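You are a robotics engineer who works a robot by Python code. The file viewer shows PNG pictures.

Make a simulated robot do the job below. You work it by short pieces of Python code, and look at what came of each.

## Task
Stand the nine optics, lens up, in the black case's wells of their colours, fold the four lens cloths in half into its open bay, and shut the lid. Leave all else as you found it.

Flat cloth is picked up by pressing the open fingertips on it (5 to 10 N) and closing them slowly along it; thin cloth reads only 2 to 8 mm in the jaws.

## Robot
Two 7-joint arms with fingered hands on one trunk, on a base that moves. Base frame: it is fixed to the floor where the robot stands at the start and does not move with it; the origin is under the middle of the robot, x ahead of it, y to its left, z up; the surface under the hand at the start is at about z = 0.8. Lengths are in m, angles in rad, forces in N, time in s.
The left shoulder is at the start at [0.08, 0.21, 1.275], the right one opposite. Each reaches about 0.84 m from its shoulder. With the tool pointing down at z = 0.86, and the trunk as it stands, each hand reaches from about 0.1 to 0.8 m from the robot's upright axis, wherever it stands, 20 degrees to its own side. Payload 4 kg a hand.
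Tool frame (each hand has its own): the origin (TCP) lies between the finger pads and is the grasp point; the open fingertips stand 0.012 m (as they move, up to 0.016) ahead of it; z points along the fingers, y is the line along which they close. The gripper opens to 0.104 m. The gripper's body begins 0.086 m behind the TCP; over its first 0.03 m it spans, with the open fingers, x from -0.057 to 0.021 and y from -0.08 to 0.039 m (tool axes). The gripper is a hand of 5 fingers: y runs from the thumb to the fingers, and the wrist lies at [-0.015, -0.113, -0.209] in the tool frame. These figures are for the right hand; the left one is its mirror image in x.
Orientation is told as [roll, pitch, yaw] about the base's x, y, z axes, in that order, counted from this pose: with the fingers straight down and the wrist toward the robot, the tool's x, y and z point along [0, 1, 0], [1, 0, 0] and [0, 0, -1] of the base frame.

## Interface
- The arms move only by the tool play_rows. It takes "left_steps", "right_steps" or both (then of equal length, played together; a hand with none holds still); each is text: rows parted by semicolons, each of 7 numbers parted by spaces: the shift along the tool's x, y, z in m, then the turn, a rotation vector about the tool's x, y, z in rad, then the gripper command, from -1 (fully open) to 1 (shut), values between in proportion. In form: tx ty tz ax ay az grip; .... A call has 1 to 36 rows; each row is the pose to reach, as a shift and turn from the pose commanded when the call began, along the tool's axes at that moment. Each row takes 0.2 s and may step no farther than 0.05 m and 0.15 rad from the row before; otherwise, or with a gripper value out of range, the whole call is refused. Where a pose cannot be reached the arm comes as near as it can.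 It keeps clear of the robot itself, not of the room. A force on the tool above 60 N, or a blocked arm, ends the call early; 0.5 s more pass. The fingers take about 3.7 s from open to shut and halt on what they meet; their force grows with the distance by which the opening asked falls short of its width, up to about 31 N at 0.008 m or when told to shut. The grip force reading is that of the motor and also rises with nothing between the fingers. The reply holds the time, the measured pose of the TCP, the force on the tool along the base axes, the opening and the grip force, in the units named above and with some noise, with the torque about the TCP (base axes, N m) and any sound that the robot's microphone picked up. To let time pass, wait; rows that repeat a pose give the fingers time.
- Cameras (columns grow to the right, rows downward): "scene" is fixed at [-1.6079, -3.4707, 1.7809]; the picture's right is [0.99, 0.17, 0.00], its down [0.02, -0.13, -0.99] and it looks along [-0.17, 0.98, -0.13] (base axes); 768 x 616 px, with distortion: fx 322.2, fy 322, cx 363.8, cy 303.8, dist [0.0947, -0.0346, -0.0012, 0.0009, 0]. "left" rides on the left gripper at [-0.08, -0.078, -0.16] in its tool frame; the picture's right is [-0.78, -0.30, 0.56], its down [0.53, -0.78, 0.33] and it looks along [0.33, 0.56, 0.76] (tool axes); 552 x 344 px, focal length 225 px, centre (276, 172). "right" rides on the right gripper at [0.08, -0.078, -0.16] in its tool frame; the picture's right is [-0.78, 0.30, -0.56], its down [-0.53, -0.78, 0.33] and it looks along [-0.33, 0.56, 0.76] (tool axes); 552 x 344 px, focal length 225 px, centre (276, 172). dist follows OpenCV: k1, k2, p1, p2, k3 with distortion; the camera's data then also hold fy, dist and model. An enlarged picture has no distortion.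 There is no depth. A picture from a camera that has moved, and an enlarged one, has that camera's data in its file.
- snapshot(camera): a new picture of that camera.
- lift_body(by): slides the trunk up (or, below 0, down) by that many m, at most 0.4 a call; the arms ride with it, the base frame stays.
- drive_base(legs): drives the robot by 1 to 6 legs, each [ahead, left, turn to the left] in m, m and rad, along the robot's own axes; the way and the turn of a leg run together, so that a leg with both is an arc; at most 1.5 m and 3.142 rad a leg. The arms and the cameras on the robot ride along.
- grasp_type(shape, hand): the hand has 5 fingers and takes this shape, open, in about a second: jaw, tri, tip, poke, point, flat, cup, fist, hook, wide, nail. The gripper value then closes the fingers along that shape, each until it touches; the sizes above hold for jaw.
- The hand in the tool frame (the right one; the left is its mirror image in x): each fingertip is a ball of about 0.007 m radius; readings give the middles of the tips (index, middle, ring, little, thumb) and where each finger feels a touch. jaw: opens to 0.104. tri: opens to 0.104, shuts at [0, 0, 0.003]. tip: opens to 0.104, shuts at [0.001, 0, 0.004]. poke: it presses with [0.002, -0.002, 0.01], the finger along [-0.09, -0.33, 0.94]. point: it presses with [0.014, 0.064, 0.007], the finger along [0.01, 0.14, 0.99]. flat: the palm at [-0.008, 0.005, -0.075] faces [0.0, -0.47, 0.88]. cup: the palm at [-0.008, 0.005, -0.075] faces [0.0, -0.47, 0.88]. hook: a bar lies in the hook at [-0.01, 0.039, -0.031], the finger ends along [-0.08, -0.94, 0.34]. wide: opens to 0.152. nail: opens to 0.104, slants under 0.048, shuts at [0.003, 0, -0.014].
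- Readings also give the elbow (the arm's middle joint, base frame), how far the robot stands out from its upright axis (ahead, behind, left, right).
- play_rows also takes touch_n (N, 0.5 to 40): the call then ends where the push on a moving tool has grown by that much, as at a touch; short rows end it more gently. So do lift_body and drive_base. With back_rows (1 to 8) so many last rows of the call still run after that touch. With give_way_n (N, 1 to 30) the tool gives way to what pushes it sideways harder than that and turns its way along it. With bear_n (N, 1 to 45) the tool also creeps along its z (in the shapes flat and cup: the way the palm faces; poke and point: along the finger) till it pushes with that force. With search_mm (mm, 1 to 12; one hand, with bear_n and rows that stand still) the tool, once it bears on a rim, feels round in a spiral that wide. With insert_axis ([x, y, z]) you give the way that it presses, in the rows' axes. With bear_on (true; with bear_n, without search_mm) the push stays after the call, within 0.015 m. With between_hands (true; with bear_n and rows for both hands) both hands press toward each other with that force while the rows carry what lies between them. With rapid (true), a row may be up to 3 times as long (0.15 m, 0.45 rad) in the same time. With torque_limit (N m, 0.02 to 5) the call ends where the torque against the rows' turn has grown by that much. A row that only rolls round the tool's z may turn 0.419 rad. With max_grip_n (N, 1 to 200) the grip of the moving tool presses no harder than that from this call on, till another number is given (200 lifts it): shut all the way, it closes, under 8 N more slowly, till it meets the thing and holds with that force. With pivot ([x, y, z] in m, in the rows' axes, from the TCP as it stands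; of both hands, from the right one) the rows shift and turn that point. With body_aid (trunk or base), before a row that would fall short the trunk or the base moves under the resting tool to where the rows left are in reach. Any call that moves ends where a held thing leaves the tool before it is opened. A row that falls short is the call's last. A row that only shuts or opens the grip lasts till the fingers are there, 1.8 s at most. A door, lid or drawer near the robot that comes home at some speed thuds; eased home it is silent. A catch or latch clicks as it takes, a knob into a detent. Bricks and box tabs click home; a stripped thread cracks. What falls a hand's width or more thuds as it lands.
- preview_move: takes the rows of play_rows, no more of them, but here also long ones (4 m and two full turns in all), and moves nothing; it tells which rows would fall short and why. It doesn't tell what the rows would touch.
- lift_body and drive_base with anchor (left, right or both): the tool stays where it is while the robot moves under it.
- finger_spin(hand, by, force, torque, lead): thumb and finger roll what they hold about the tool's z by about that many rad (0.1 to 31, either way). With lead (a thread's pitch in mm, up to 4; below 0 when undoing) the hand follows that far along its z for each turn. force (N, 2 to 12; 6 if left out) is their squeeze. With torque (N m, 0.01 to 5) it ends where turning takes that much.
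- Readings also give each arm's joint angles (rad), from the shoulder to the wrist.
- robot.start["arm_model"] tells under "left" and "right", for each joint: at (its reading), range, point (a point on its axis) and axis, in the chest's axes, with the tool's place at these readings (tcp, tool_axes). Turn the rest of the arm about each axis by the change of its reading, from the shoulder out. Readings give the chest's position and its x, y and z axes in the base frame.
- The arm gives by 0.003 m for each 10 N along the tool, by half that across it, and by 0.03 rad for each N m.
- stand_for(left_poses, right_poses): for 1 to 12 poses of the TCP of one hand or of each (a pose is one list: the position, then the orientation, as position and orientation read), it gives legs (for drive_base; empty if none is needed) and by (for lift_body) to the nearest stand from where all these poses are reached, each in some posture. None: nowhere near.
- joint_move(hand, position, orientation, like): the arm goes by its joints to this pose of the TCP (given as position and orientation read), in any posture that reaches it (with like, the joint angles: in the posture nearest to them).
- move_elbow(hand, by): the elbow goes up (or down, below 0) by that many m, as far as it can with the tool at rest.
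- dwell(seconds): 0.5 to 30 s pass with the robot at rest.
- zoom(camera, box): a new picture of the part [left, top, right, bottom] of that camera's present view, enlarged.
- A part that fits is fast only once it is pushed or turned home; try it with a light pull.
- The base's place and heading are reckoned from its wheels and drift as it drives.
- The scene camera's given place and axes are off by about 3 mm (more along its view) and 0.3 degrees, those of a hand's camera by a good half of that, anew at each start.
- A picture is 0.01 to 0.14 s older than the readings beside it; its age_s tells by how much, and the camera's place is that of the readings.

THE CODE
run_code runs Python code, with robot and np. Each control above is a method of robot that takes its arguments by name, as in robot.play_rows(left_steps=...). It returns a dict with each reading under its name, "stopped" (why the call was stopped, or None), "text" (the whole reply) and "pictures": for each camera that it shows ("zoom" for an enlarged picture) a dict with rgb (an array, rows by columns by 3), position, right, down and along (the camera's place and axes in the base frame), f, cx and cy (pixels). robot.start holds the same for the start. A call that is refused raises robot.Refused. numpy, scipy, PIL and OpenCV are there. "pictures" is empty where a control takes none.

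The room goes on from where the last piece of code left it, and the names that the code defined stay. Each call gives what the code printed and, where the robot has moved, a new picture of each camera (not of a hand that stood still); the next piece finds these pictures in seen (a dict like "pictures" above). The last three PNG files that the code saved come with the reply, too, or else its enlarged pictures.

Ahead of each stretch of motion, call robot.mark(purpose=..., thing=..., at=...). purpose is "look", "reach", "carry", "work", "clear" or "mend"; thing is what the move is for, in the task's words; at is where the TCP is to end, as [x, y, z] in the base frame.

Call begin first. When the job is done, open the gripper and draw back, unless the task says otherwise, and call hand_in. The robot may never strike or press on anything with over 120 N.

Request:
begin()

```text
The code runs in /workdir/runs/start0.
t: 0.0
left_position: [0.511, 0.2409, 1.1453]
left_orientation: [-0.003, 0.002, -0.002]
left_ft_force: [0.0, 0.0, 0.0]
left_torque: [0.0, 0.0, 0.0]
left_finger_gap: 0.1037
left_grasp_force: 0.2
left_shape: jaw
left_fingertips: [[-0.0059, 0.0584, 0.0024], [0.0113, 0.0592, 0.0039], [0.0275, 0.0602, -0.0005], [0.0429, 0.0569, -0.0198], [0.0002, -0.0587, 0.002]]
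left_joint angles: [-0.508, 1.147, 0.829, 1.855, -0.658, -1.932, -0.712]
left_elbow: [0.307, 0.067, 1.139]
right_position: [0.4743, -0.1361, 1.1133]
right_orientation: [0.0, 0.002, 0.0]
right_ft_force: [0.0, 0.0, 0.0]
right_torque: [0.0, 0.0, 0.0]
right_finger_gap: 0.1037
right_grasp_force: 0.1
right_shape: jaw
right_fingertips: [[0.0058, 0.0577, 0.0025], [-0.0103, 0.0592, 0.004], [-0.0275, 0.0586, 0.0], [-0.0435, 0.0571, -0.0182], [0.0, -0.0588, 0.0019]]
right_joint angles: [-0.843, 0.934, 0.766, 2.009, -0.691, -1.895, -0.415]
right_elbow: [0.224, -0.027, 1.085]
trunk travel left (down, up): [-0.65, 0.19]
robot x, y, heading: [-0.0014, -0.0003, 0.003]
stands out: [0.59, 0.27, 0.31, 0.3]
chest position: [0.0034, 0.0004, 1.2749]
chest axes: [[1.0, 0.0, -0.0027], [0.0, 1.0, -0.0003], [0.0027, 0.0003, 1.0]]
at 0 s; pictures: scene, right, left
```

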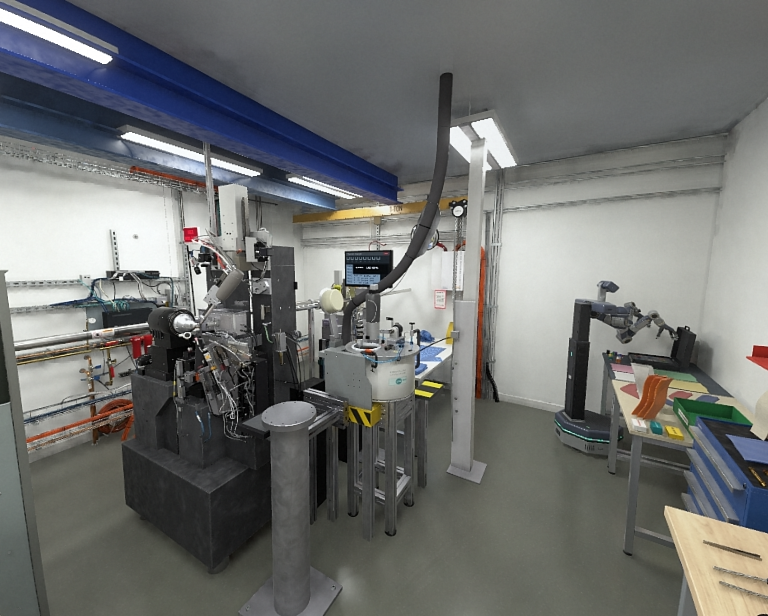

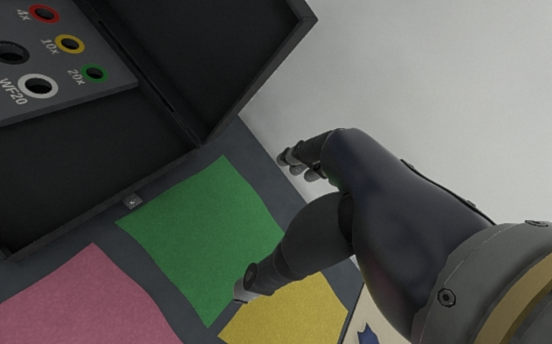

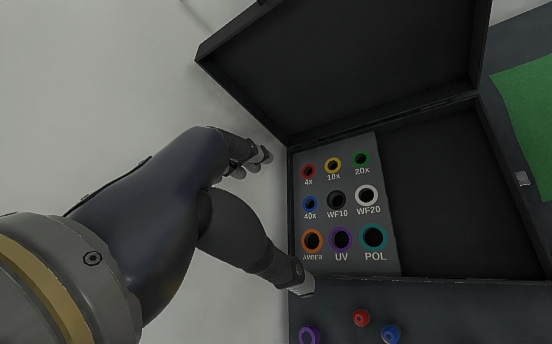

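```python
import json
print(robot.start.keys())
for k,v in robot.start['pictures'].items():
    print(k,{a:(b if a!='rgb' else b.shape) for a,b in v.items()})
print(json.dumps(robot.start['arm_model'],default=str))
r=robot.zoom(camera='scene',box=[590,300,768,443])
r=robot.zoom(camera='left',box=[250,110,552,344])
r=robot.zoom(camera='right',box=[0,100,380,344])
```

```text
dict_keys(['stopped', 'text', 't', 'left_position', 'left_orientation', 'left_ft_force', 'left_torque', 'left_finger_gap', 'left_grasp_force', 'left_shape', 'left_fingertips', 'left_joint angles', 'left_elbow', 'right_position', 'right_orientation', 'right_ft_force', 'right_torque', 'right_finger_gap', 'right_grasp_force', 'right_shape', 'right_fingertips', 'right_joint angles', 'right_elbow', 'trunk travel left (down, up)', 'robot x, y, heading', 'stands out', 'chest position', 'chest axes', 'pictures', 'arm_model'])
scene {'position': array([-1.6079, -3.4707,  1.7809]), 'right': array([0.9855, 0.1699, 0.    ]), 'down': array([ 0.0217, -0.1261, -0.9918]), 'along': array([-0.1685,  0.9774, -0.128 ]), 'f': 322.2, 'cx': 363.8, 'cy': 303.8, 'fy': 322.0, 'dist': array([ 0.0947, -0.0346, -0.0012,  0.0009,  0.    ]), 'model': 'radial', 'age_s': 0.034, 'rgb': (616, 768, 3)}
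right {'position': array([ 0.3967, -0.0562,  1.2728]), 'right': array([ 0.2959, -0.7766,  0.5562]), 'down': array([-0.7774, -0.5341, -0.3322]), 'along': array([ 0.5551, -0.3341, -0.7618]), 'f': 225.3, 'cx': 276.0, 'cy': 172.0, 'age_s': 0.029, 'rgb': (344, 552, 3)}
left {'position': array([0.4331, 0.1612, 1.3053]), 'right': array([-0.2979, -0.7768, -0.5548]), 'down': array([-0.7757,  0.5358, -0.3336]), 'along': array([ 0.5565,  0.331 , -0.7622]), 'f': 225.3, 'cx': 276.0, 'cy': 172.0, 'age_s': 0.036, 'rgb': (344, 552, 3)}
{"left": {"at": [-0.50807, 1.14755, 0.82868, 1.85546, -0.65834, -1.93138, -0.71244], "range": [[-1.8675, 1.8675], [-1.15192, 2.16421], [-2.56563, 2.56563], [0.03491, 2.56563], [-2.86234, 2.86234], [-2.00713, 2.00713], [-3.00197, 3.00197]], "point": [[0.0764, 0.2096, 0.0704], [0.0766, 0.2096, 0.0004], [0.1484, 0.1697, -0.0364], [0.3039, 0.0664, -0.1346], [0.3189, 0.1309, -0.0623], [0.3906, 0.2559, 0.0821], [0.433, 0.2557, 0.0264]], "axis": [[-0.0027, -0.0003, 1.0], [-0.4865, -0.8737, -0.0016], [-0.7977, 0.4434, 0.4088], [-0.0661, -0.7379, 0.6716], [-0.3513, -0.6128, -0.7079], [0.5192, -0.7566, 0.3974], [-0.6051, 0.003, 0.7962]], "slides": [false, false, false, false, false, false, false], "tcp": [0.5049, 0.2402, -0.1266], "tool_axes": [[0.0017, 1.0, -0.0025], [1.0, -0.0017, 0.0041], [0.0041, -0.0025, -1.0]]}, "right": {"at": [-0.84369, 0.93305, 0.7662, 2.00975, -0.69063, -1.89543, -0.41486], "range": [[-1.8675, 1.8675], [-1.15192, 2.16421], [-2.56563, 2.56563], [0.03491, 2.56563], [-2.86234, 2.86234], [-2.00713, 2.00713], [-3.00197, 3.00197]], "point": [[0.0764, -0.2104, 0.0702], [0.0766, -0.2104, 0.0002], [0.1248, -0.1563, -0.0532], [0.2212, -0.0274, -0.1895], [0.2525, -0.0738, -0.109], [0.3542, -0.1518, 0.0498], [0.3965, -0.1518, -0.006]], "axis": [[0.0027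, 0.0003, -1.0], [0.7471, -0.6647, 0.0018], [0.5356, 0.6005, -0.5937], [0.2655, -0.7872, -0.5567], [0.4981, -0.3824, 0.7783], [-0.3212, -0.915, -0.244], [0.6046, 0.0002, -0.7966]], "slides": [false, false, false, false, false, false, false], "tcp": [0.4683, -0.1368, -0.159], "tool_axes": [[0.0001, 1.0, 0.0003], [1.0, -0.0001, 0.0034], [0.0034, 0.0003, -1.0]]}}
at 0 s; pictures: 002_zoom.png, 003_zoom.png, 004_zoom.png
```

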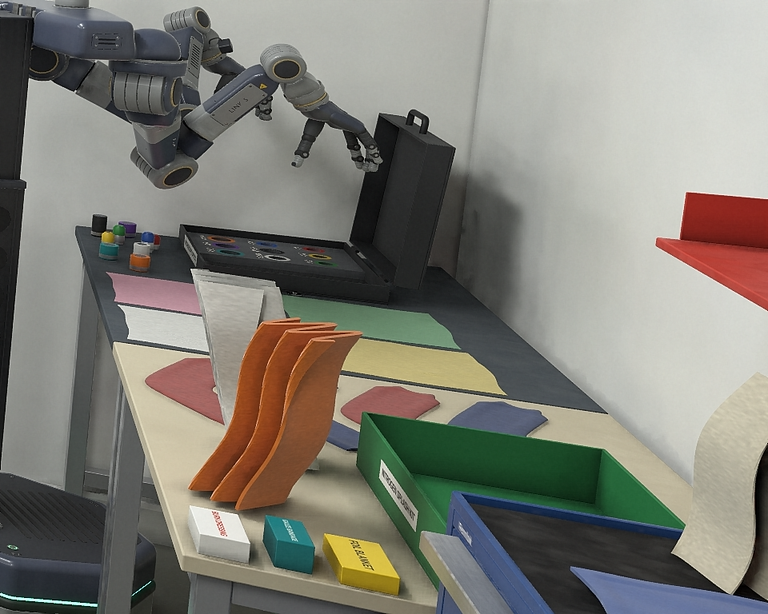

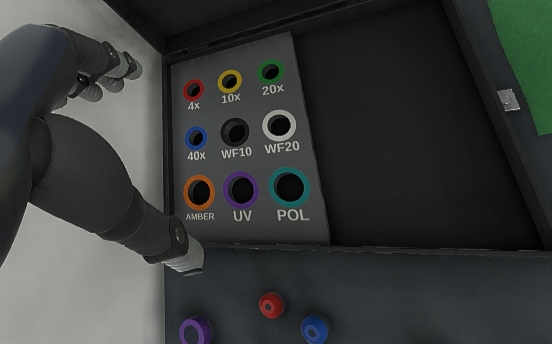

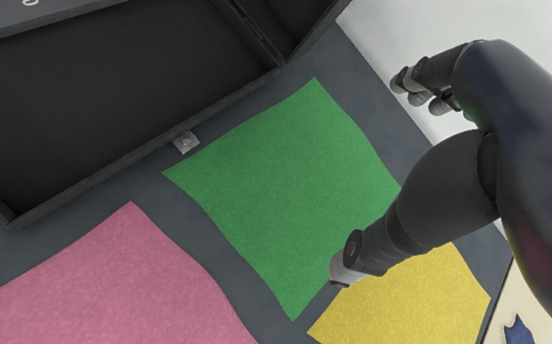

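```python
import cv2
from PIL import Image, ImageDraw
from scipy.spatial.transform import Rotation as Rot
np.set_printoptions(precision=4,suppress=True)
def proj(c,P):
    P=np.asarray(P,float); d=P-c['position']
    z=d@c['along']; x=(d@c['right'])/z; y=(d@c['down'])/z
    if c.get('dist') is not None and np.any(c['dist']):
        k1,k2,p1,p2,k3=c['dist']; r2=x*x+y*y; s=1+k1*r2+k2*r2*r2+k3*r2**3
        x,y=x*s+2*p1*x*y+p2*(r2+2*x*x), y*s+p1*(r2+2*y*y)+2*p2*x*y
    return np.stack([c['cx']+c['f']*x,c['cy']+c.get('fy',c['f'])*y],-1),z
def ray(c,u,v):
    x=(u-c['cx'])/c['f']; y=(v-c['cy'])/c.get('fy',c['f'])
    if c.get('dist') is not None and np.any(c['dist']):
        K=np.array([[c['f'],0,c['cx']],[0,c.get('fy',c['f']),c['cy']],[0,0,1]])
        x,y=cv2.undistortPoints(np.array([[[u,v]]],float),K,np.array(c['dist']))[0,0]
    d=c['along']+x*c['right']+y*c['down']; return d/np.linalg.norm(d)
def onz(c,u,v,z):
    d=ray(c,u,v); t=(z-c['position'][2])/d[2]; return c['position']+t*d
def tri(obs):
    A=np.zeros((3,3));b=np.zeros(3)
    for c,u,v in obs:
        d=ray(c,u,v);M=np.eye(3)-np.outer(d,d);A+=M;b+=M@c['position']
    P=np.linalg.solve(A,b)
    return P,[float(np.linalg.norm(np.cross(P-c['position'],ray(c,u,v)))) for c,u,v in obs]
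def top(c,z,xr,yr,res=0.001,grid=0.05,name=None):
    xs=np.arange(xr[1],xr[0],-res); ys=np.arange(yr[1],yr[0],-res)
    Y,X=np.meshgrid(ys,xs); P=np.stack([X,Y,np.full_like(X,z)],-1)
    uv,zz=proj(c,P); uv[zz<0.01]=-1e3
    im=cv2.remap(np.ascontiguousarray(c['rgb']),(uv[...,0]-0.5).astype('f4'),(uv[...,1]-0.5).astype('f4'),cv2.INTER_CUBIC)
    im=(255*(im/255.)**0.7).astype('u1')
    I=Image.fromarray(im); D=ImageDraw.Draw(I,'RGBA')
    if grid:
        for x in np.arange(np.ceil(xr[0]/grid)*grid,xr[1],grid):
            r=(xr[1]-x)/res; D.line([0,r,I.width,r],fill=(0,255,255,60)); D.text((2,r),'%.2f'%x,fill=(255,255,0,255))
        for y in np.arange(np.ceil(yr[0]/grid)*grid,yr[1],grid):
            r=(yr[1]-y)/res; D.line([r,0,r,I.height],fill=(0,255,255,60)); D.text((r+2,2),'%.2f'%y,fill=(255,255,0,255))
    if name: I.save(name)
    return I
S=robot.start['pictures']
top(S['left'],0.8,(0.2,0.9),(-0.3,0.6),name='tl.png')
top(S['right'],0.8,(0.2,0.9),(-0.8,0.3),name='tr.png')
Z1=robot.zoom(camera='scene',box=[600,340,650,380])['pictures']['zoom']
Image.fromarray(Z1['rgb']).save('z.png')
print({a:b for a,b in Z1.items() if a!='rgb'})
```

```text
{'position': array([-1.6079, -3.4707,  1.7809]), 'right': array([0.9855, 0.1699, 0.    ]), 'down': array([ 0.0217, -0.1261, -0.9918]), 'along': array([-0.1685,  0.9774, -0.128 ]), 'f': 5046.1, 'cx': -3518.8, 'cy': -539.6, 'age_s': 0.034}
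at 0 s; pictures: tl.png, tr.png, z.png
```

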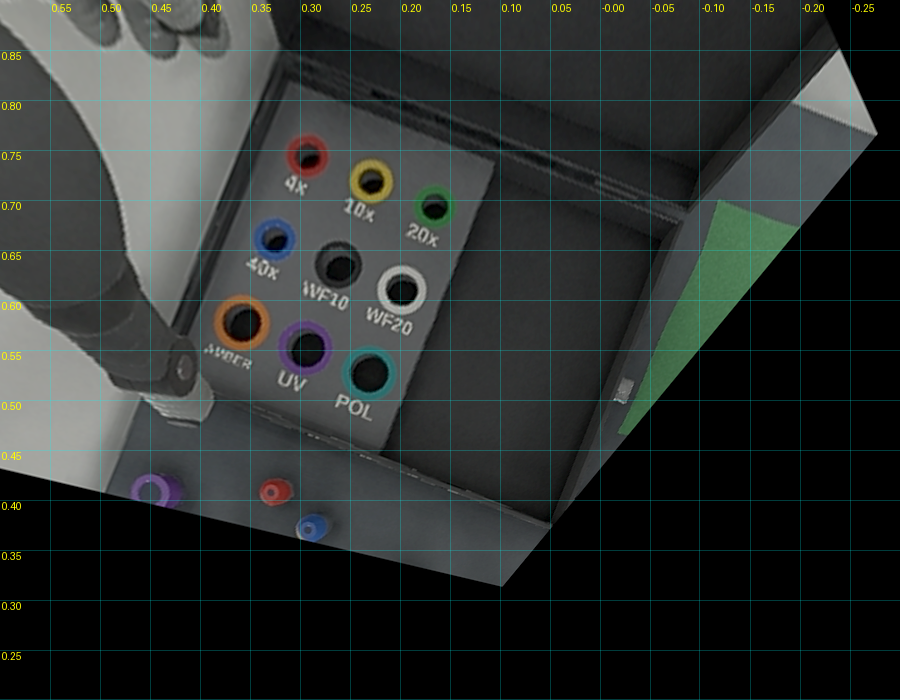

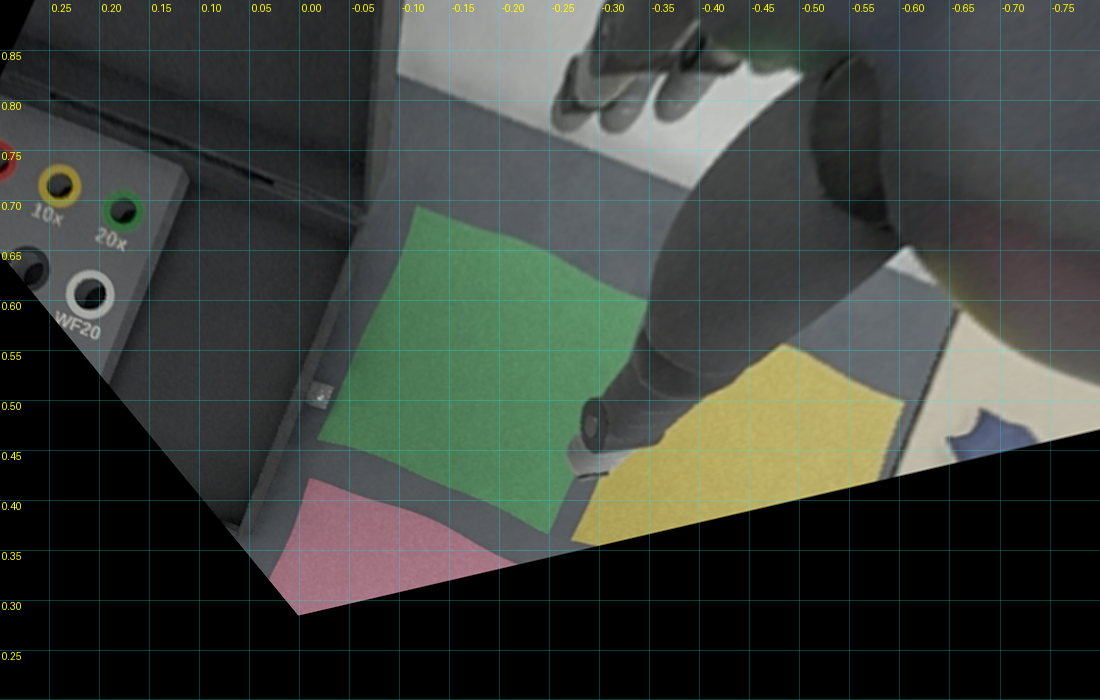

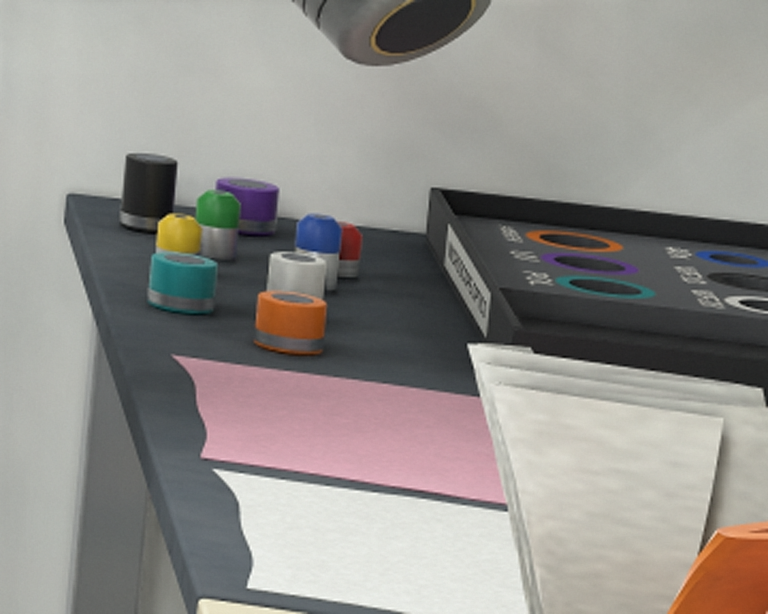

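```python
def zm(cam,box,name=None,gamma=0.7):
    c=robot.zoom(camera=cam,box=box)['pictures']['zoom']
    if name: Image.fromarray((255*(c['rgb']/255.)**gamma).astype('u1')).save(name)
    return c
ZL=zm('left',[280,125,420,275],'a.png')
ZR=zm('right',[0,0,160,130],'b.png')
ZS=zm('scene',[620,315,705,383],'c.png')
print(ZL['rgb'].shape,ZR['rgb'].shape,ZS['rgb'].shape)
```

```text
(344, 552, 3) (344, 552, 3) (614, 768, 3)
at 0 s; pictures: a.png, b.png, c.png
```

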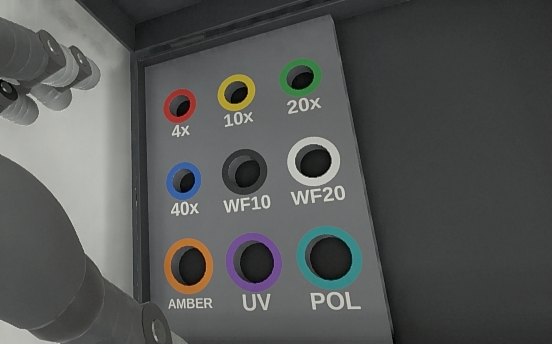

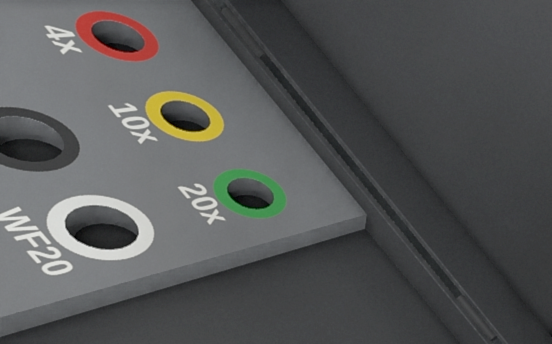

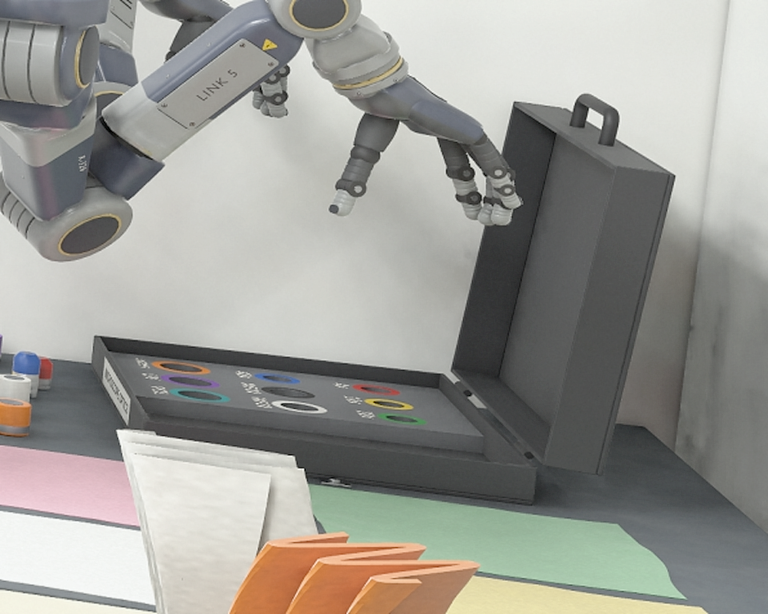

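```python
Za=zm('right',[105,180,165,220],'a.png')
Zb=zm('scene',[640,355,680,385],'b.png')
Zc=zm('left',[180,0,520,160],'c.png',0.5)
for nm,ul,ur in [('red',(180,105),(117.5,36)),('yellow',(236.5,92),(184.5,116)),('green',(300.5,78),(250,193.5)),('white',(314,161),(100.5,229))]:
    print(nm,tri([(ZL,*ul),(ZR,*ur)]))
```

```text
red (array([0.7247, 0.2854, 0.8262]), [0.0035384745295840613, 0.0035384745295842534])
yellow (array([0.7009, 0.2255, 0.8256]), [0.0034254316548323533, 0.003425431654832197])
green (array([0.6775, 0.1658, 0.8239]), [0.002848658022037602, 0.0028486580220377813])
white (array([0.5978, 0.1966, 0.8239]), [0.0036512914429318154, 0.0036512914429316003])
at 0 s; pictures: a.png, b.png, c.png
```

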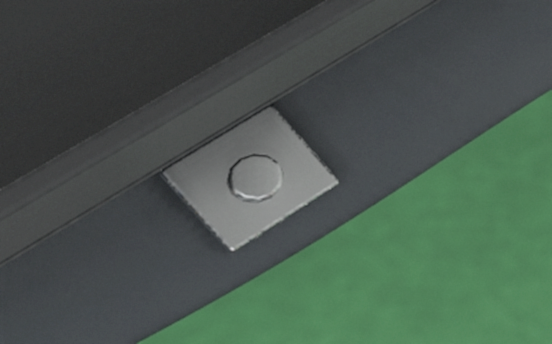

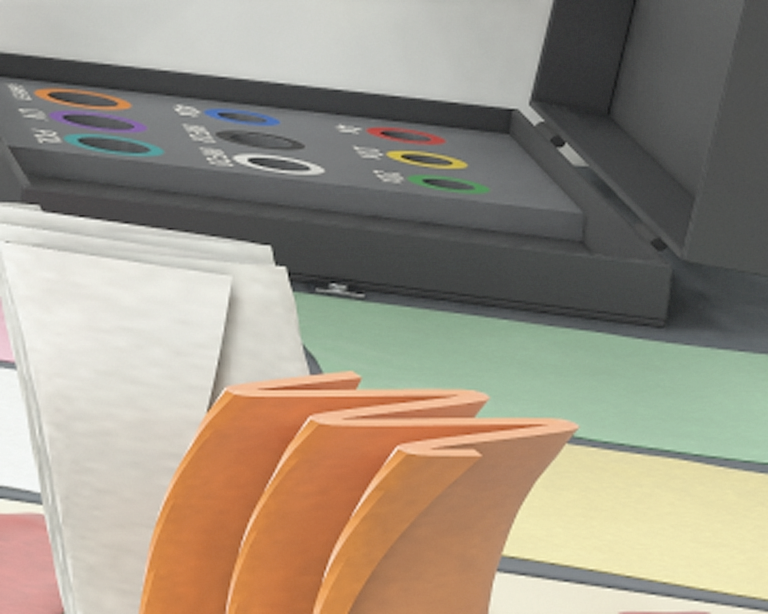

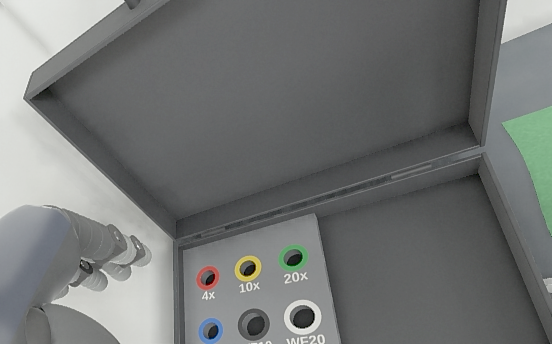

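```python
R0=np.array([[0,1,0],[1,0,0],[0,0,-1.]]).T
def Rof(o): return Rot.from_euler('xyz',o).as_matrix()@R0
def oof(R): return Rot.from_matrix(R@R0.T).as_euler('xyz')
AM=robot.start['arm_model']
def fk(hand,q,full=False):
    m=AM[hand]; R=np.eye(3); t=np.zeros(3); pts=[];axs=[]
    for i in range(7):
        p=R@np.array(m['point'][i])+t; a=R@np.array(m['axis'][i]); a/=np.linalg.norm(a)
        pts.append(p);axs.append(a)
        Ri=Rot.from_rotvec(a*(q[i]-m['at'][i])).as_matrix()
        R=Ri@R; t=Ri@(t-p)+p
    P=R@np.array(m['tcp'])+t; Rt=R@np.array(m['tool_axes']).T
    return (P,Rt,np.array(pts),np.array(axs)) if full else (P,Rt)
for h in('left','right'):
    P,R=fk(h,AM[h]['at']); print(P+np.array(robot.start['chest position']),oof(R))
    print(fk(h,np.zeros(7),True))
ZL=zm('left',[292,145,400,265],'a.png')
ZO=zm('left',[285,295,415,344],'b.png')
top(ZL,0.825,(0.47,0.77),(0.1,0.42),res=0.0004,name='c.png')
```

```text
[0.5083 0.2406 1.1483] [-0.0025 -0.0041 -0.0017]
(array([ 0.0435,  0.1948, -0.835 ]), array([[ 0.0001,  0.8002, -0.5998],
       [ 1.    ,  0.    ,  0.0003],
       [ 0.0003, -0.5998, -0.8002]]), array([[ 0.0764,  0.2096,  0.0704],
       [ 0.0766,  0.2096,  0.0004],
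       [ 0.0768,  0.2096, -0.0896],
       [ 0.0574,  0.2097, -0.2996],
       [ 0.0777,  0.2098, -0.3956],
       [ 0.0782,  0.2098, -0.5996],
       [ 0.0784,  0.2098, -0.6696]]), array([[-0.0027, -0.0003,  1.    ],
       [-0.    , -1.    , -0.0003],
       [-0.0026, -0.0004,  1.    ],
       [ 0.0001, -1.    , -0.0003],
       [-0.0026, -0.0002,  1.    ],
       [-0.0001, -1.    , -0.0003],
       [-0.0026, -0.0003,  1.    ]]))
[ 0.4717 -0.1364  1.1159] [ 0.0003 -0.0034 -0.0001]
(array([ 0.0435, -0.1951, -0.8352]), array([[-0.0001,  0.8003, -0.5997],
       [ 1.    ,  0.0004,  0.0002],
       [ 0.0004, -0.5997, -0.8003]]), array([[ 0.0764, -0.2104,  0.0702],
       [ 0.0766, -0.2104,  0.0002],
       [ 0.0769, -0.2103, -0.0898],
       [ 0.0574, -0.2102, -0.2998],
       [ 0.0777, -0.2102, -0.3958],
       [ 0.0782, -0.2101, -0.5998],
       [ 0.0783, -0.2101, -0.6698]]), array([[ 0.0027,  0.0003, -1.    ],
       [ 0.    , -1.    , -0.0003],
       [ 0.0028,  0.0004, -1.    ],
       [ 0.    , -1.    , -0.0004],
       [ 0.0027,  0.0004, -1.    ],
       [ 0.0001, -1.    , -0.0004],
       [ 0.0028,  0.0004, -1.    ]]))
at 0 s; pictures: a.png, b.png, c.png
```

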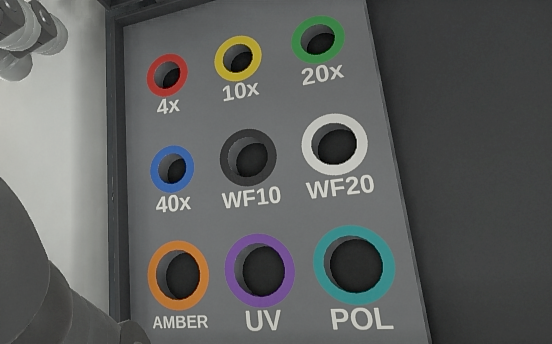

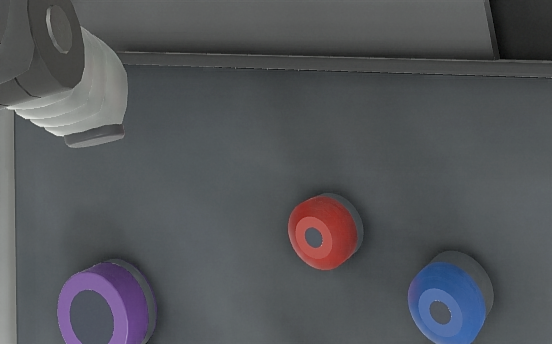

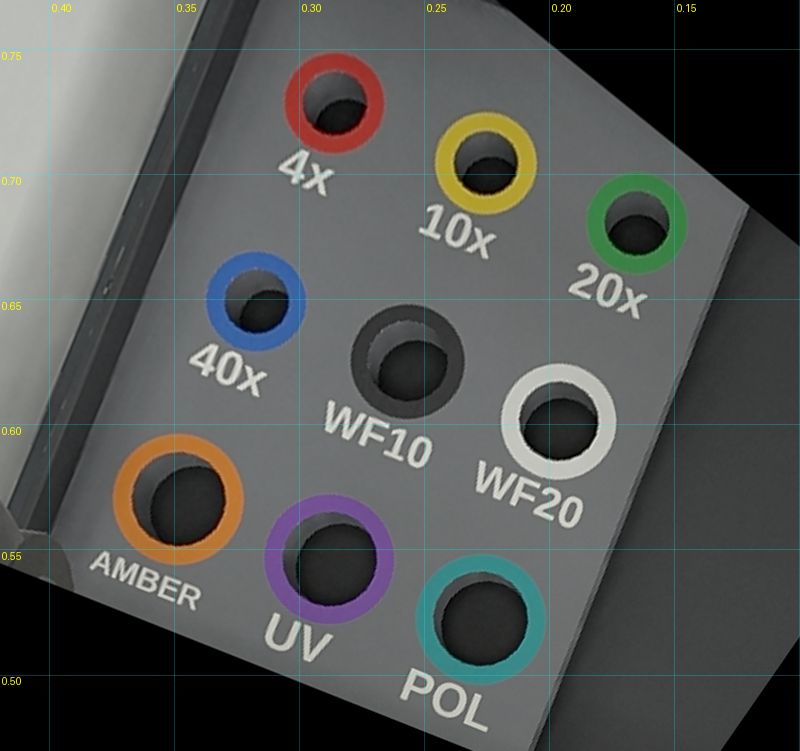

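```python
wl={'red':(334.5,103),'yellow':(486,163),'green':(637,223),'blue':(256,301),'black':(408,361),'white':(558.5,421.5),'orange':(178.5,499),'purple':(329.5,559),'teal':(481,619.5)}
W0={k:np.array([0.77-v*0.0004,0.42-u*0.0004,0.825]) for k,(u,v) in wl.items()}
for k in W0: print(k,W0[k])
d=W0['orange']-W0['teal']; psi=-np.arctan2(d[0],d[1]); d2=W0['red']-W0['orange']; print(np.degrees(psi),np.degrees(np.arctan2(d2[1],d2[0])))
ws={'orange':(83,99),'purple':(97,121),'teal':(113,146),'blue':(241,117),'black':(260,140),'white':(279,164),'red':(405,136),'yellow':(427,160),'green':(448,184)}
for k in ws: print(k,proj(Zb,W0[k])[0]-ws[k], tri([(Zb,*ws[k]),(ZL,*proj(ZL,W0[k])[0])]))
for k,uv,s in[('red',(314,237),(342,225)),('blue',(441,312),(318,216)),('purple',(92,318),(247,183))]:
    print(k,tri([(Z1,*s),(ZO,*uv)]))
```

```text
red [0.7288 0.2862 0.825 ]
yellow [0.7048 0.2256 0.825 ]
green [0.6808 0.1652 0.825 ]
blue [0.6496 0.3176 0.825 ]
black [0.6256 0.2568 0.825 ]
white [0.6014 0.1966 0.825 ]
orange [0.5704 0.3486 0.825 ]
purple [0.5464 0.2882 0.825 ]
teal [0.5222 0.2276 0.825 ]
-21.71972180358614 -21.501434324047892
orange [-49.2199 -37.567 ] (array([0.5896, 0.3522, 0.7999]), [0.013429845845190844, 0.013429845845191008])
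purple [-48.2912 -37.2355] (array([0.5634, 0.2886, 0.801 ]), [0.012739876422341909, 0.012739876422341749])
teal [-49.0266 -39.108 ] (array([0.5379, 0.2251, 0.8007]), [0.012495352832073045, 0.01249535283207274])
blue [-49.3574 -37.9072] (array([0.6725, 0.3225, 0.7974]), [0.010810667122635507, 0.010810667122635427])
black [-50.2899 -37.8362] (array([0.6464, 0.2577, 0.7988]), [0.010658923465018894, 0.010658923465018597])
white [-51.5545 -38.2699] (array([0.6203, 0.1939, 0.7998]), [0.010579844048010791, 0.010579844048010791])
red [-51.0424 -38.6298] (array([0.7556, 0.2911, 0.7961]), [0.008418723217821625, 0.008418723217821843])
yellow [-52.2549 -39.0374] (array([0.7293, 0.2264, 0.7973]), [0.008356314577338835, 0.008356314577338552])
green [-51.9797 -38.7414] (array([0.7025, 0.1622, 0.799 ]), [0.008020428444430915, 0.008020428444430816])
red (array([0.4223, 0.3142, 0.8184]), [0.015780519314056385, 0.015780519314056253])
blue (array([0.3873, 0.2751, 0.834 ]), [0.014702380757331799, 0.014702380757331938])
purple (array([0.4215, 0.4284, 0.8188]), [0.01609595770044563, 0.01609595770044557])
at 0 s; pictures: none, as the robot has not moved
```

```python
from scipy.optimize import least_squares
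def rotc(c,rv,dp=np.zeros(3)):
    R=Rot.from_rotvec(rv).as_matrix(); o=dict(c)
    for k in('right','down','along'): o[k]=R@c[k]
    o['position']=c['position']+dp; return o
def res(x):
    c=rotc(Zb,x); return np.concatenate([proj(c,W0[k])[0]-ws[k] for k in ws]+[x*300])
sx=least_squares(res,np.zeros(3)).x; print(np.degrees(sx),res(sx))
Z1c=rotc(Z1,sx)
for k,uv,s in[('red',(314,237),(342,225)),('blue',(441,312),(318,216)),('purple',(92,318),(247,183))]:
    print(k,tri([(Z1c,*s),(ZO,*uv)]))
psi=np.radians(-21.6); A=np.array([np.cos(psi),np.sin(psi),0]); B=np.array([-np.sin(psi),np.cos(psi),0]); UP=np.array([0,0,1.])
def ab(P): P=np.asarray(P); return np.stack([P@A,P@B,P[...,2]],-1)
def xyz(a,b,z): return a*A+b*B+z*UP
bot={'black':(147,226),'purple':(245,230),'green':(216,256),'teal':(182,306),'red':(340,274),'orange':(290,347),'blue':(316,291)}
for k in bot: P=onz(Z1c,*bot[k],0.8); print(k,P,ab(P))
for k,uv in {'tablecorner':(68,195),'tablefront':(197,598),'pinkNL':(172,355),'pinkNR':(202,457),'whiteNL':(212,470),'whiteNR':(247,586),'casebotFL':(428,243)}.items():
    P=onz(Z1c,*uv,0.8); print(k,P,ab(P))
for k in W0: print(k,ab(W0[k]))
Zd=zm('scene',[540,270,720,470],'a.png')
Ze=zm('scene',[585,275,680,350],'b.png')
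```

```text
[ 0.3058 -0.0054  0.3301] [-0.8116 -0.0412  0.3209  0.4663 -0.204  -1.2225  0.6812  0.1392 -0.0039
  0.4044 -1.0214  0.1691  0.7374 -0.0399 -0.1861 -0.2372  0.3873  0.2774
  1.6013 -0.0282  1.7282]
red (array([0.4102, 0.3169, 0.8372]), [0.0003277753850241703, 0.00032777538502423486])
blue (array([0.3763, 0.2793, 0.8517]), [0.0007422586389638695, 0.0007422586389641897])
purple (array([0.4088, 0.43  , 0.8361]), [0.0004890210722915325, 0.0004890210722914818])
black [0.3511 0.4377 0.8   ] [0.1653 0.5362 0.8   ]
purple [0.4143 0.4386 0.8   ] [0.2237 0.5603 0.8   ]
green [0.3576 0.361  0.8   ] [0.1996 0.4673 0.8   ]
teal [0.2687 0.2221 0.8   ] [0.1681 0.3054 0.8   ]
red [0.4175 0.3267 0.8   ] [0.2679 0.4575 0.8   ]
orange [0.2881 0.1311 0.8   ] [0.2196 0.228  0.8   ]
blue [0.3779 0.2779 0.8   ] [0.2491 0.3975 0.8   ]
tablecorner [0.3386 0.5194 0.8   ] [0.1236 0.6076 0.8   ]
tablefront [-0.031  -0.4095  0.8   ] [ 0.122  -0.3921  0.8   ]
pinkNL [0.2023 0.0977 0.8   ] [0.1521 0.1653 0.8   ]
pinkNR [ 0.1076 -0.1316  0.8   ] [ 0.1485 -0.0828  0.8   ]
whiteNL [ 0.1001 -0.1581  0.8   ] [ 0.1513 -0.1102  0.8   ]
whiteNR [ 0.0076 -0.3826  0.8   ] [ 0.1479 -0.3529  0.8   ]
casebotFL [0.5229 0.4244 0.8   ] [0.33   0.5871 0.8   ]
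red [0.5723 0.5344 0.825 ]
yellow [0.5723 0.4692 0.825 ]
green [0.5722 0.4042 0.825 ]
blue [0.4871 0.5344 0.825 ]
black [0.4871 0.4691 0.825 ]
white [0.4868 0.4042 0.825 ]
orange [0.402  0.5341 0.825 ]
purple [0.4019 0.4691 0.825 ]
teal [0.4017 0.4039 0.825 ]
at 0 s; pictures: a.png, b.png
```

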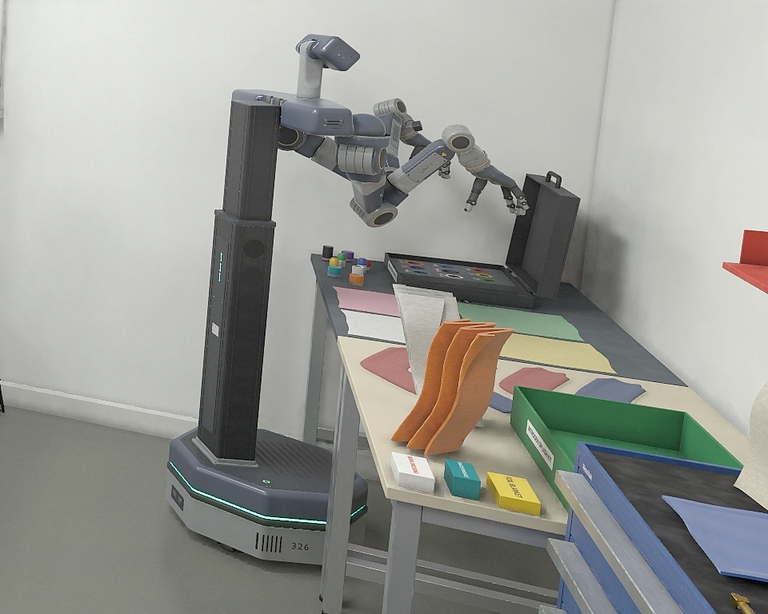

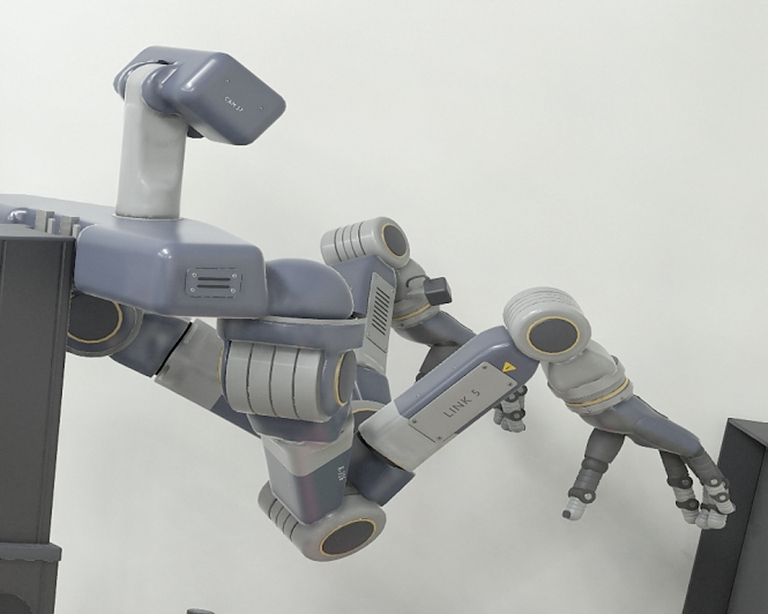

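```python
from scipy.spatial.transform import Slerp
from scipy.interpolate import CubicSpline, PchipInterpolator
last=dict(robot.start)
def upd(r):
    global last
    last={**last,**{k:v for k,v in r.items()}}; return r
def pose(h): return np.array(last[h+'_position'],float),Rof(last[h+'_orientation'])
def gof(w): return float(np.clip(1-2*w/0.104,-1,1))
def Ryaw(deg,roll=0,pitch=0): return Rot.from_euler('z',deg,degrees=True).as_matrix()@Rot.from_euler('xy',[roll,pitch],degrees=True).as_matrix()@R0
def rows_of(P0,Rs,seq):
    out=[]
    for P,R,g in seq:
        t=Rs.T@(P-P0); a=Rot.from_matrix(Rs.T@R).as_rotvec()
        out.append(' '.join('%.5f'%v for v in (*t,*a))+' %.3f'%g)
    return '; '.join(out)
def path(P0,Rs,way,R1=None,step=0.035,rstep=0.11,n=None,ease=True):
    "smooth path through points, turning on the way"
    pts=np.array([P0]+list(way),float); R1=Rs if R1 is None else R1
    s=np.r_[0,np.cumsum(np.linalg.norm(np.diff(pts,axis=0),axis=1)+1e-9)]
    f=PchipInterpolator(s,pts); ss=np.linspace(0,s[-1],400); pp=f(ss)
    L=np.r_[0,np.cumsum(np.linalg.norm(np.diff(pp,axis=0),axis=1)+1e-12)]
    rv=Rot.from_matrix(R1@Rs.T).as_rotvec()
    if n is None: n=int(max(np.ceil(L[-1]/step),np.ceil(np.linalg.norm(rv)/rstep),1))+(1 if ease else 0)
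    w=np.ones(n)
    if ease and n>2: w[0]=w[-1]=0.5
    u=np.cumsum(w)/w.sum()
    return [(f(np.interp(x*L[-1],L,ss)),Rot.from_rotvec(rv*x).as_matrix()@Rs) for x in u]
def brief(r,hs=('left',)):
    print('t',r.get('t'),'stopped:',r.get('stopped'))
    for h in hs:
        print(h,np.array(r[h+'_position']),np.array(r[h+'_orientation']),'F',r[h+'_ft_force'],'gap',r[h+'_finger_gap'],'gf',r[h+'_grasp_force'],'q',r[h+'_joint angles'],'elb',r[h+'_elbow'])
P0,Rs=pose('left')
for yaw in(-21.6,0):
    seq=[(P,R,gof(0.055)) for P,R in path(P0,Rs,[[0.288,0.135,0.95],[0.288,0.131,0.83]],Ryaw(yaw))]
    r=robot.preview_move(left_steps=rows_of(P0,Rs,seq)); print(yaw,len(seq),r['text']); print(r.keys())
```

```text
-21.6 14 left hand would fall short: row 6, 7, 8, 9, 10, 11, 12, 13, 14 (row 6: the arm would meet the robot's body; short by 0.032 m and 0.035 rad; another posture of the arm reaches the last pose; with body_aid the robot looks for a place from which the rows are in reach)
left fingertips at the last pose, as now bent (base frame): [[0.339, 0.104, 0.827], [0.346, 0.119, 0.826], [0.354, 0.135, 0.83], [0.356, 0.15, 0.849], [0.233, 0.152, 0.828]]
dict_keys(['stopped', 'text', 'left hand would fall short', 'left fingertips at the last pose, as now bent (base frame)', 'pictures'])
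0 14 left hand would fall short: row 5, 6, 7, 8, 9, 10, 11, 12, 13, 14 (row 5: the arm would meet the robot's body; short by 0.022 m and 0.0 rad; another posture of the arm reaches the last pose; with body_aid the robot looks for a place from which the rows are in reach)
left fingertips at the last pose, as now bent (base frame): [[0.345, 0.125, 0.827], [0.346, 0.142, 0.826], [0.347, 0.159, 0.83], [0.344, 0.174, 0.849], [0.228, 0.131, 0.828]]
dict_keys(['stopped', 'text', 'left hand would fall short', 'left fingertips at the last pose, as now bent (base frame)', 'pictures'])
at 0 s; pictures: scene
```

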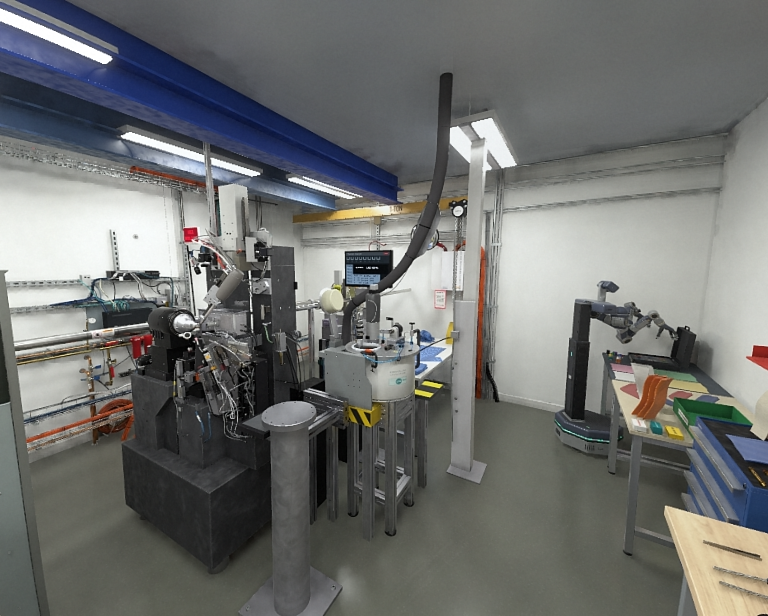

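```python
LIM=np.array(AM['left']['range'])
def fkf(hand,q):
    m=AM[hand]; R=np.eye(3); t=np.zeros(3); pts=[];axs=[]
    for i in range(7):
        p=R@m['_p'][i]+t; a=R@m['_a'][i]; pts.append(p);axs.append(a)
        th=q[i]-m['at'][i]; K=np.array([[0,-a[2],a[1]],[a[2],0,-a[0]],[-a[1],a[0],0]])
        Ri=np.eye(3)+np.sin(th)*K+(1-np.cos(th))*K@K
        R=Ri@R; t=Ri@(t-p)+p
    return R@m['_t']+t,R@m['_R'],np.array(pts),np.array(axs)
for h in AM:
    m=AM[h]; m['_p']=np.array(m['point']); a=np.array(m['axis']); m['_a']=a/np.linalg.norm(a,axis=1)[:,None]; m['_t']=np.array(m['tcp'])
    u,_,v=np.linalg.svd(np.array(m['tool_axes']).T); m['_R']=u@v
CH=np.array([0.005,0,1.273])
def ik(hand,P,R,q0,ch=CH,head=0.,pull=0.0,it=60):
    Rh=Rot.from_euler('z',head).as_matrix(); P=Rh.T@(P-ch); R=Rh.T@R; q=np.array(q0,float)
    for k in range(it):
        p,r,pts,axs=fkf(hand,q)
        e=np.r_[P-p,0.3*Rot.from_matrix(R@r.T).as_rotvec()]
        J=np.vstack([np.cross(axs,p-pts).T,0.3*axs.T])
        Ji=J.T@np.linalg.inv(J@J.T+1e-4*np.eye(6)); dq=Ji@e
        if pull and k<it-8:
            mid=LIM.mean(1); hw=(LIM[:,1]-LIM[:,0])/2; g=-((q-mid)/hw)**5
            dq+=pull*(np.eye(7)-Ji@J)@g
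        elif np.linalg.norm(e)<2e-4: break
        s=np.abs(dq).max(); q=np.clip(q+dq*min(1,0.3/max(s,1e-9)),LIM[:,0]+0.02,LIM[:,1]-0.02)
    return q,np.linalg.norm(e),(Rh@pts.T).T+ch
rng=np.random.default_rng(0)
def fam(hand,P,R,n=40,**k):
    out=[]
    for i in range(n):
        q,e,pts=ik(hand,P,R,rng.uniform(LIM[:,0],LIM[:,1])*0.8,**k)
        if e<1e-3: out.append((q,pts[3],np.min(np.minimum(q-LIM[:,0],LIM[:,1]-q))))
    out.sort(key=lambda t:-t[2]); return out
for P in([0.288,0.131,0.83],[0.35,0.437,0.84],[0.729,0.286,0.84]):
    print(P)
    for q,el,mg in fam('left',np.array(P),Ryaw(-21.6))[:12]: print(np.round(q,2),np.round(el,2),round(mg,2))
```

```text
[0.288, 0.131, 0.83]
[-0.22 -0.63  0.    2.12  0.13 -0.86 -0.21] [-0.11  0.25  1.04] 0.45
[ 0.17 -0.65 -0.18  2.12  0.19 -0.9  -0.51] [-0.11  0.18  1.05] 0.45
[-0.59 -0.65  0.18  2.12  0.06 -0.84  0.08] [-0.08  0.32  1.05] 0.45
[ 0.29 -0.66 -0.24  2.12  0.21 -0.91 -0.6 ] [-0.11  0.16  1.05] 0.45
[-0.46 -0.64  0.12  2.12  0.09 -0.84 -0.02] [-0.09  0.29  1.04] 0.45
[-0.56 -0.64  0.16  2.12  0.07 -0.84  0.06] [-0.09  0.31  1.05] 0.44
[ 0.16 -0.65 -0.18  2.12  0.19 -0.9  -0.5 ] [-0.11  0.18  1.05] 0.44
[ 0.98 -0.84 -0.46  2.12  0.26 -1.03 -1.19] [-0.06  0.02  1.09] 0.31
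[ 1.27 -0.96 -0.5   2.12  0.25 -1.1  -1.47] [-0.   -0.03  1.12] 0.19
[ 1.34 -1.   -0.5   2.12  0.25 -1.11 -1.55] [ 0.01 -0.04  1.12] 0.16
[ 1.63 -1.13 -0.48  2.12  0.21 -1.18 -1.86] [ 0.09 -0.07  1.16] 0.02
[0.35, 0.437, 0.84]
[-1.13 -0.47  1.79  1.56  1.02 -1.33 -1.07] [0.01 0.32 1.  ] 0.68
[-1.14 -0.44  1.84  1.56  0.99 -1.36 -1.08] [0.01 0.31 1.  ] 0.65
[-1.15 -0.43  1.85  1.56  0.98 -1.36 -1.09] [0.02 0.31 1.  ] 0.64
[-1.15 -0.43  1.86  1.56  0.98 -1.37 -1.09] [0.02 0.31 1.  ] 0.64
[-1.15 -0.42  1.86  1.56  0.97 -1.37 -1.09] [0.02 0.31 1.  ] 0.64
[ 1.4   0.21 -0.43  1.56  0.71 -1.58 -1.28] [0.08 0.25 0.98] 0.43
[ 1.35  0.2  -0.38  1.56 -2.44  1.58  1.86] [0.08 0.25 0.98] 0.42
[ 0.81  0.2   0.27  1.56  0.59 -1.65 -1.37] [0.11 0.23 0.98] 0.36
[ 1.53  0.22 -0.59  1.56  0.74 -1.56 -1.25] [0.07 0.26 0.98] 0.34
[ 0.6   0.22  0.52  1.56  0.54 -1.67 -1.41] [0.13 0.23 0.98] 0.33
[ 0.46  0.24  0.7   1.56  0.49 -1.69 -1.45] [0.14 0.22 0.98] 0.32
[0.32 1.4  2.26 1.56 2.21 1.41 0.57] [0.37 0.29 1.23] 0.31
[0.729, 0.286, 0.84]
at 0 s; pictures: none, as the robot has not moved
```

```python
Zf=zm('scene',[545,385,665,481],'a.png',0.6)
Zfc=rotc(Zf,sx)
I=Image.open('a.png'); D=ImageDraw.Draw(I)
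for a in np.arange(-0.4,0.81,0.1):
    for b in np.arange(-0.6,0.71,0.1):
        u,v=proj(Zfc,xyz(a,b,0))[0]; D.ellipse([u-1.5,v-1.5,u+1.5,v+1.5],fill=(255,0,0) if abs(a)<1e-6 or abs(b)<1e-6 else (255,255,0))
I.save('b.png')
Zg=zm('scene',[570,370,768,580],'c.png',0.6)
```

```text
at 0 s; pictures: a.png, b.png, c.png
```

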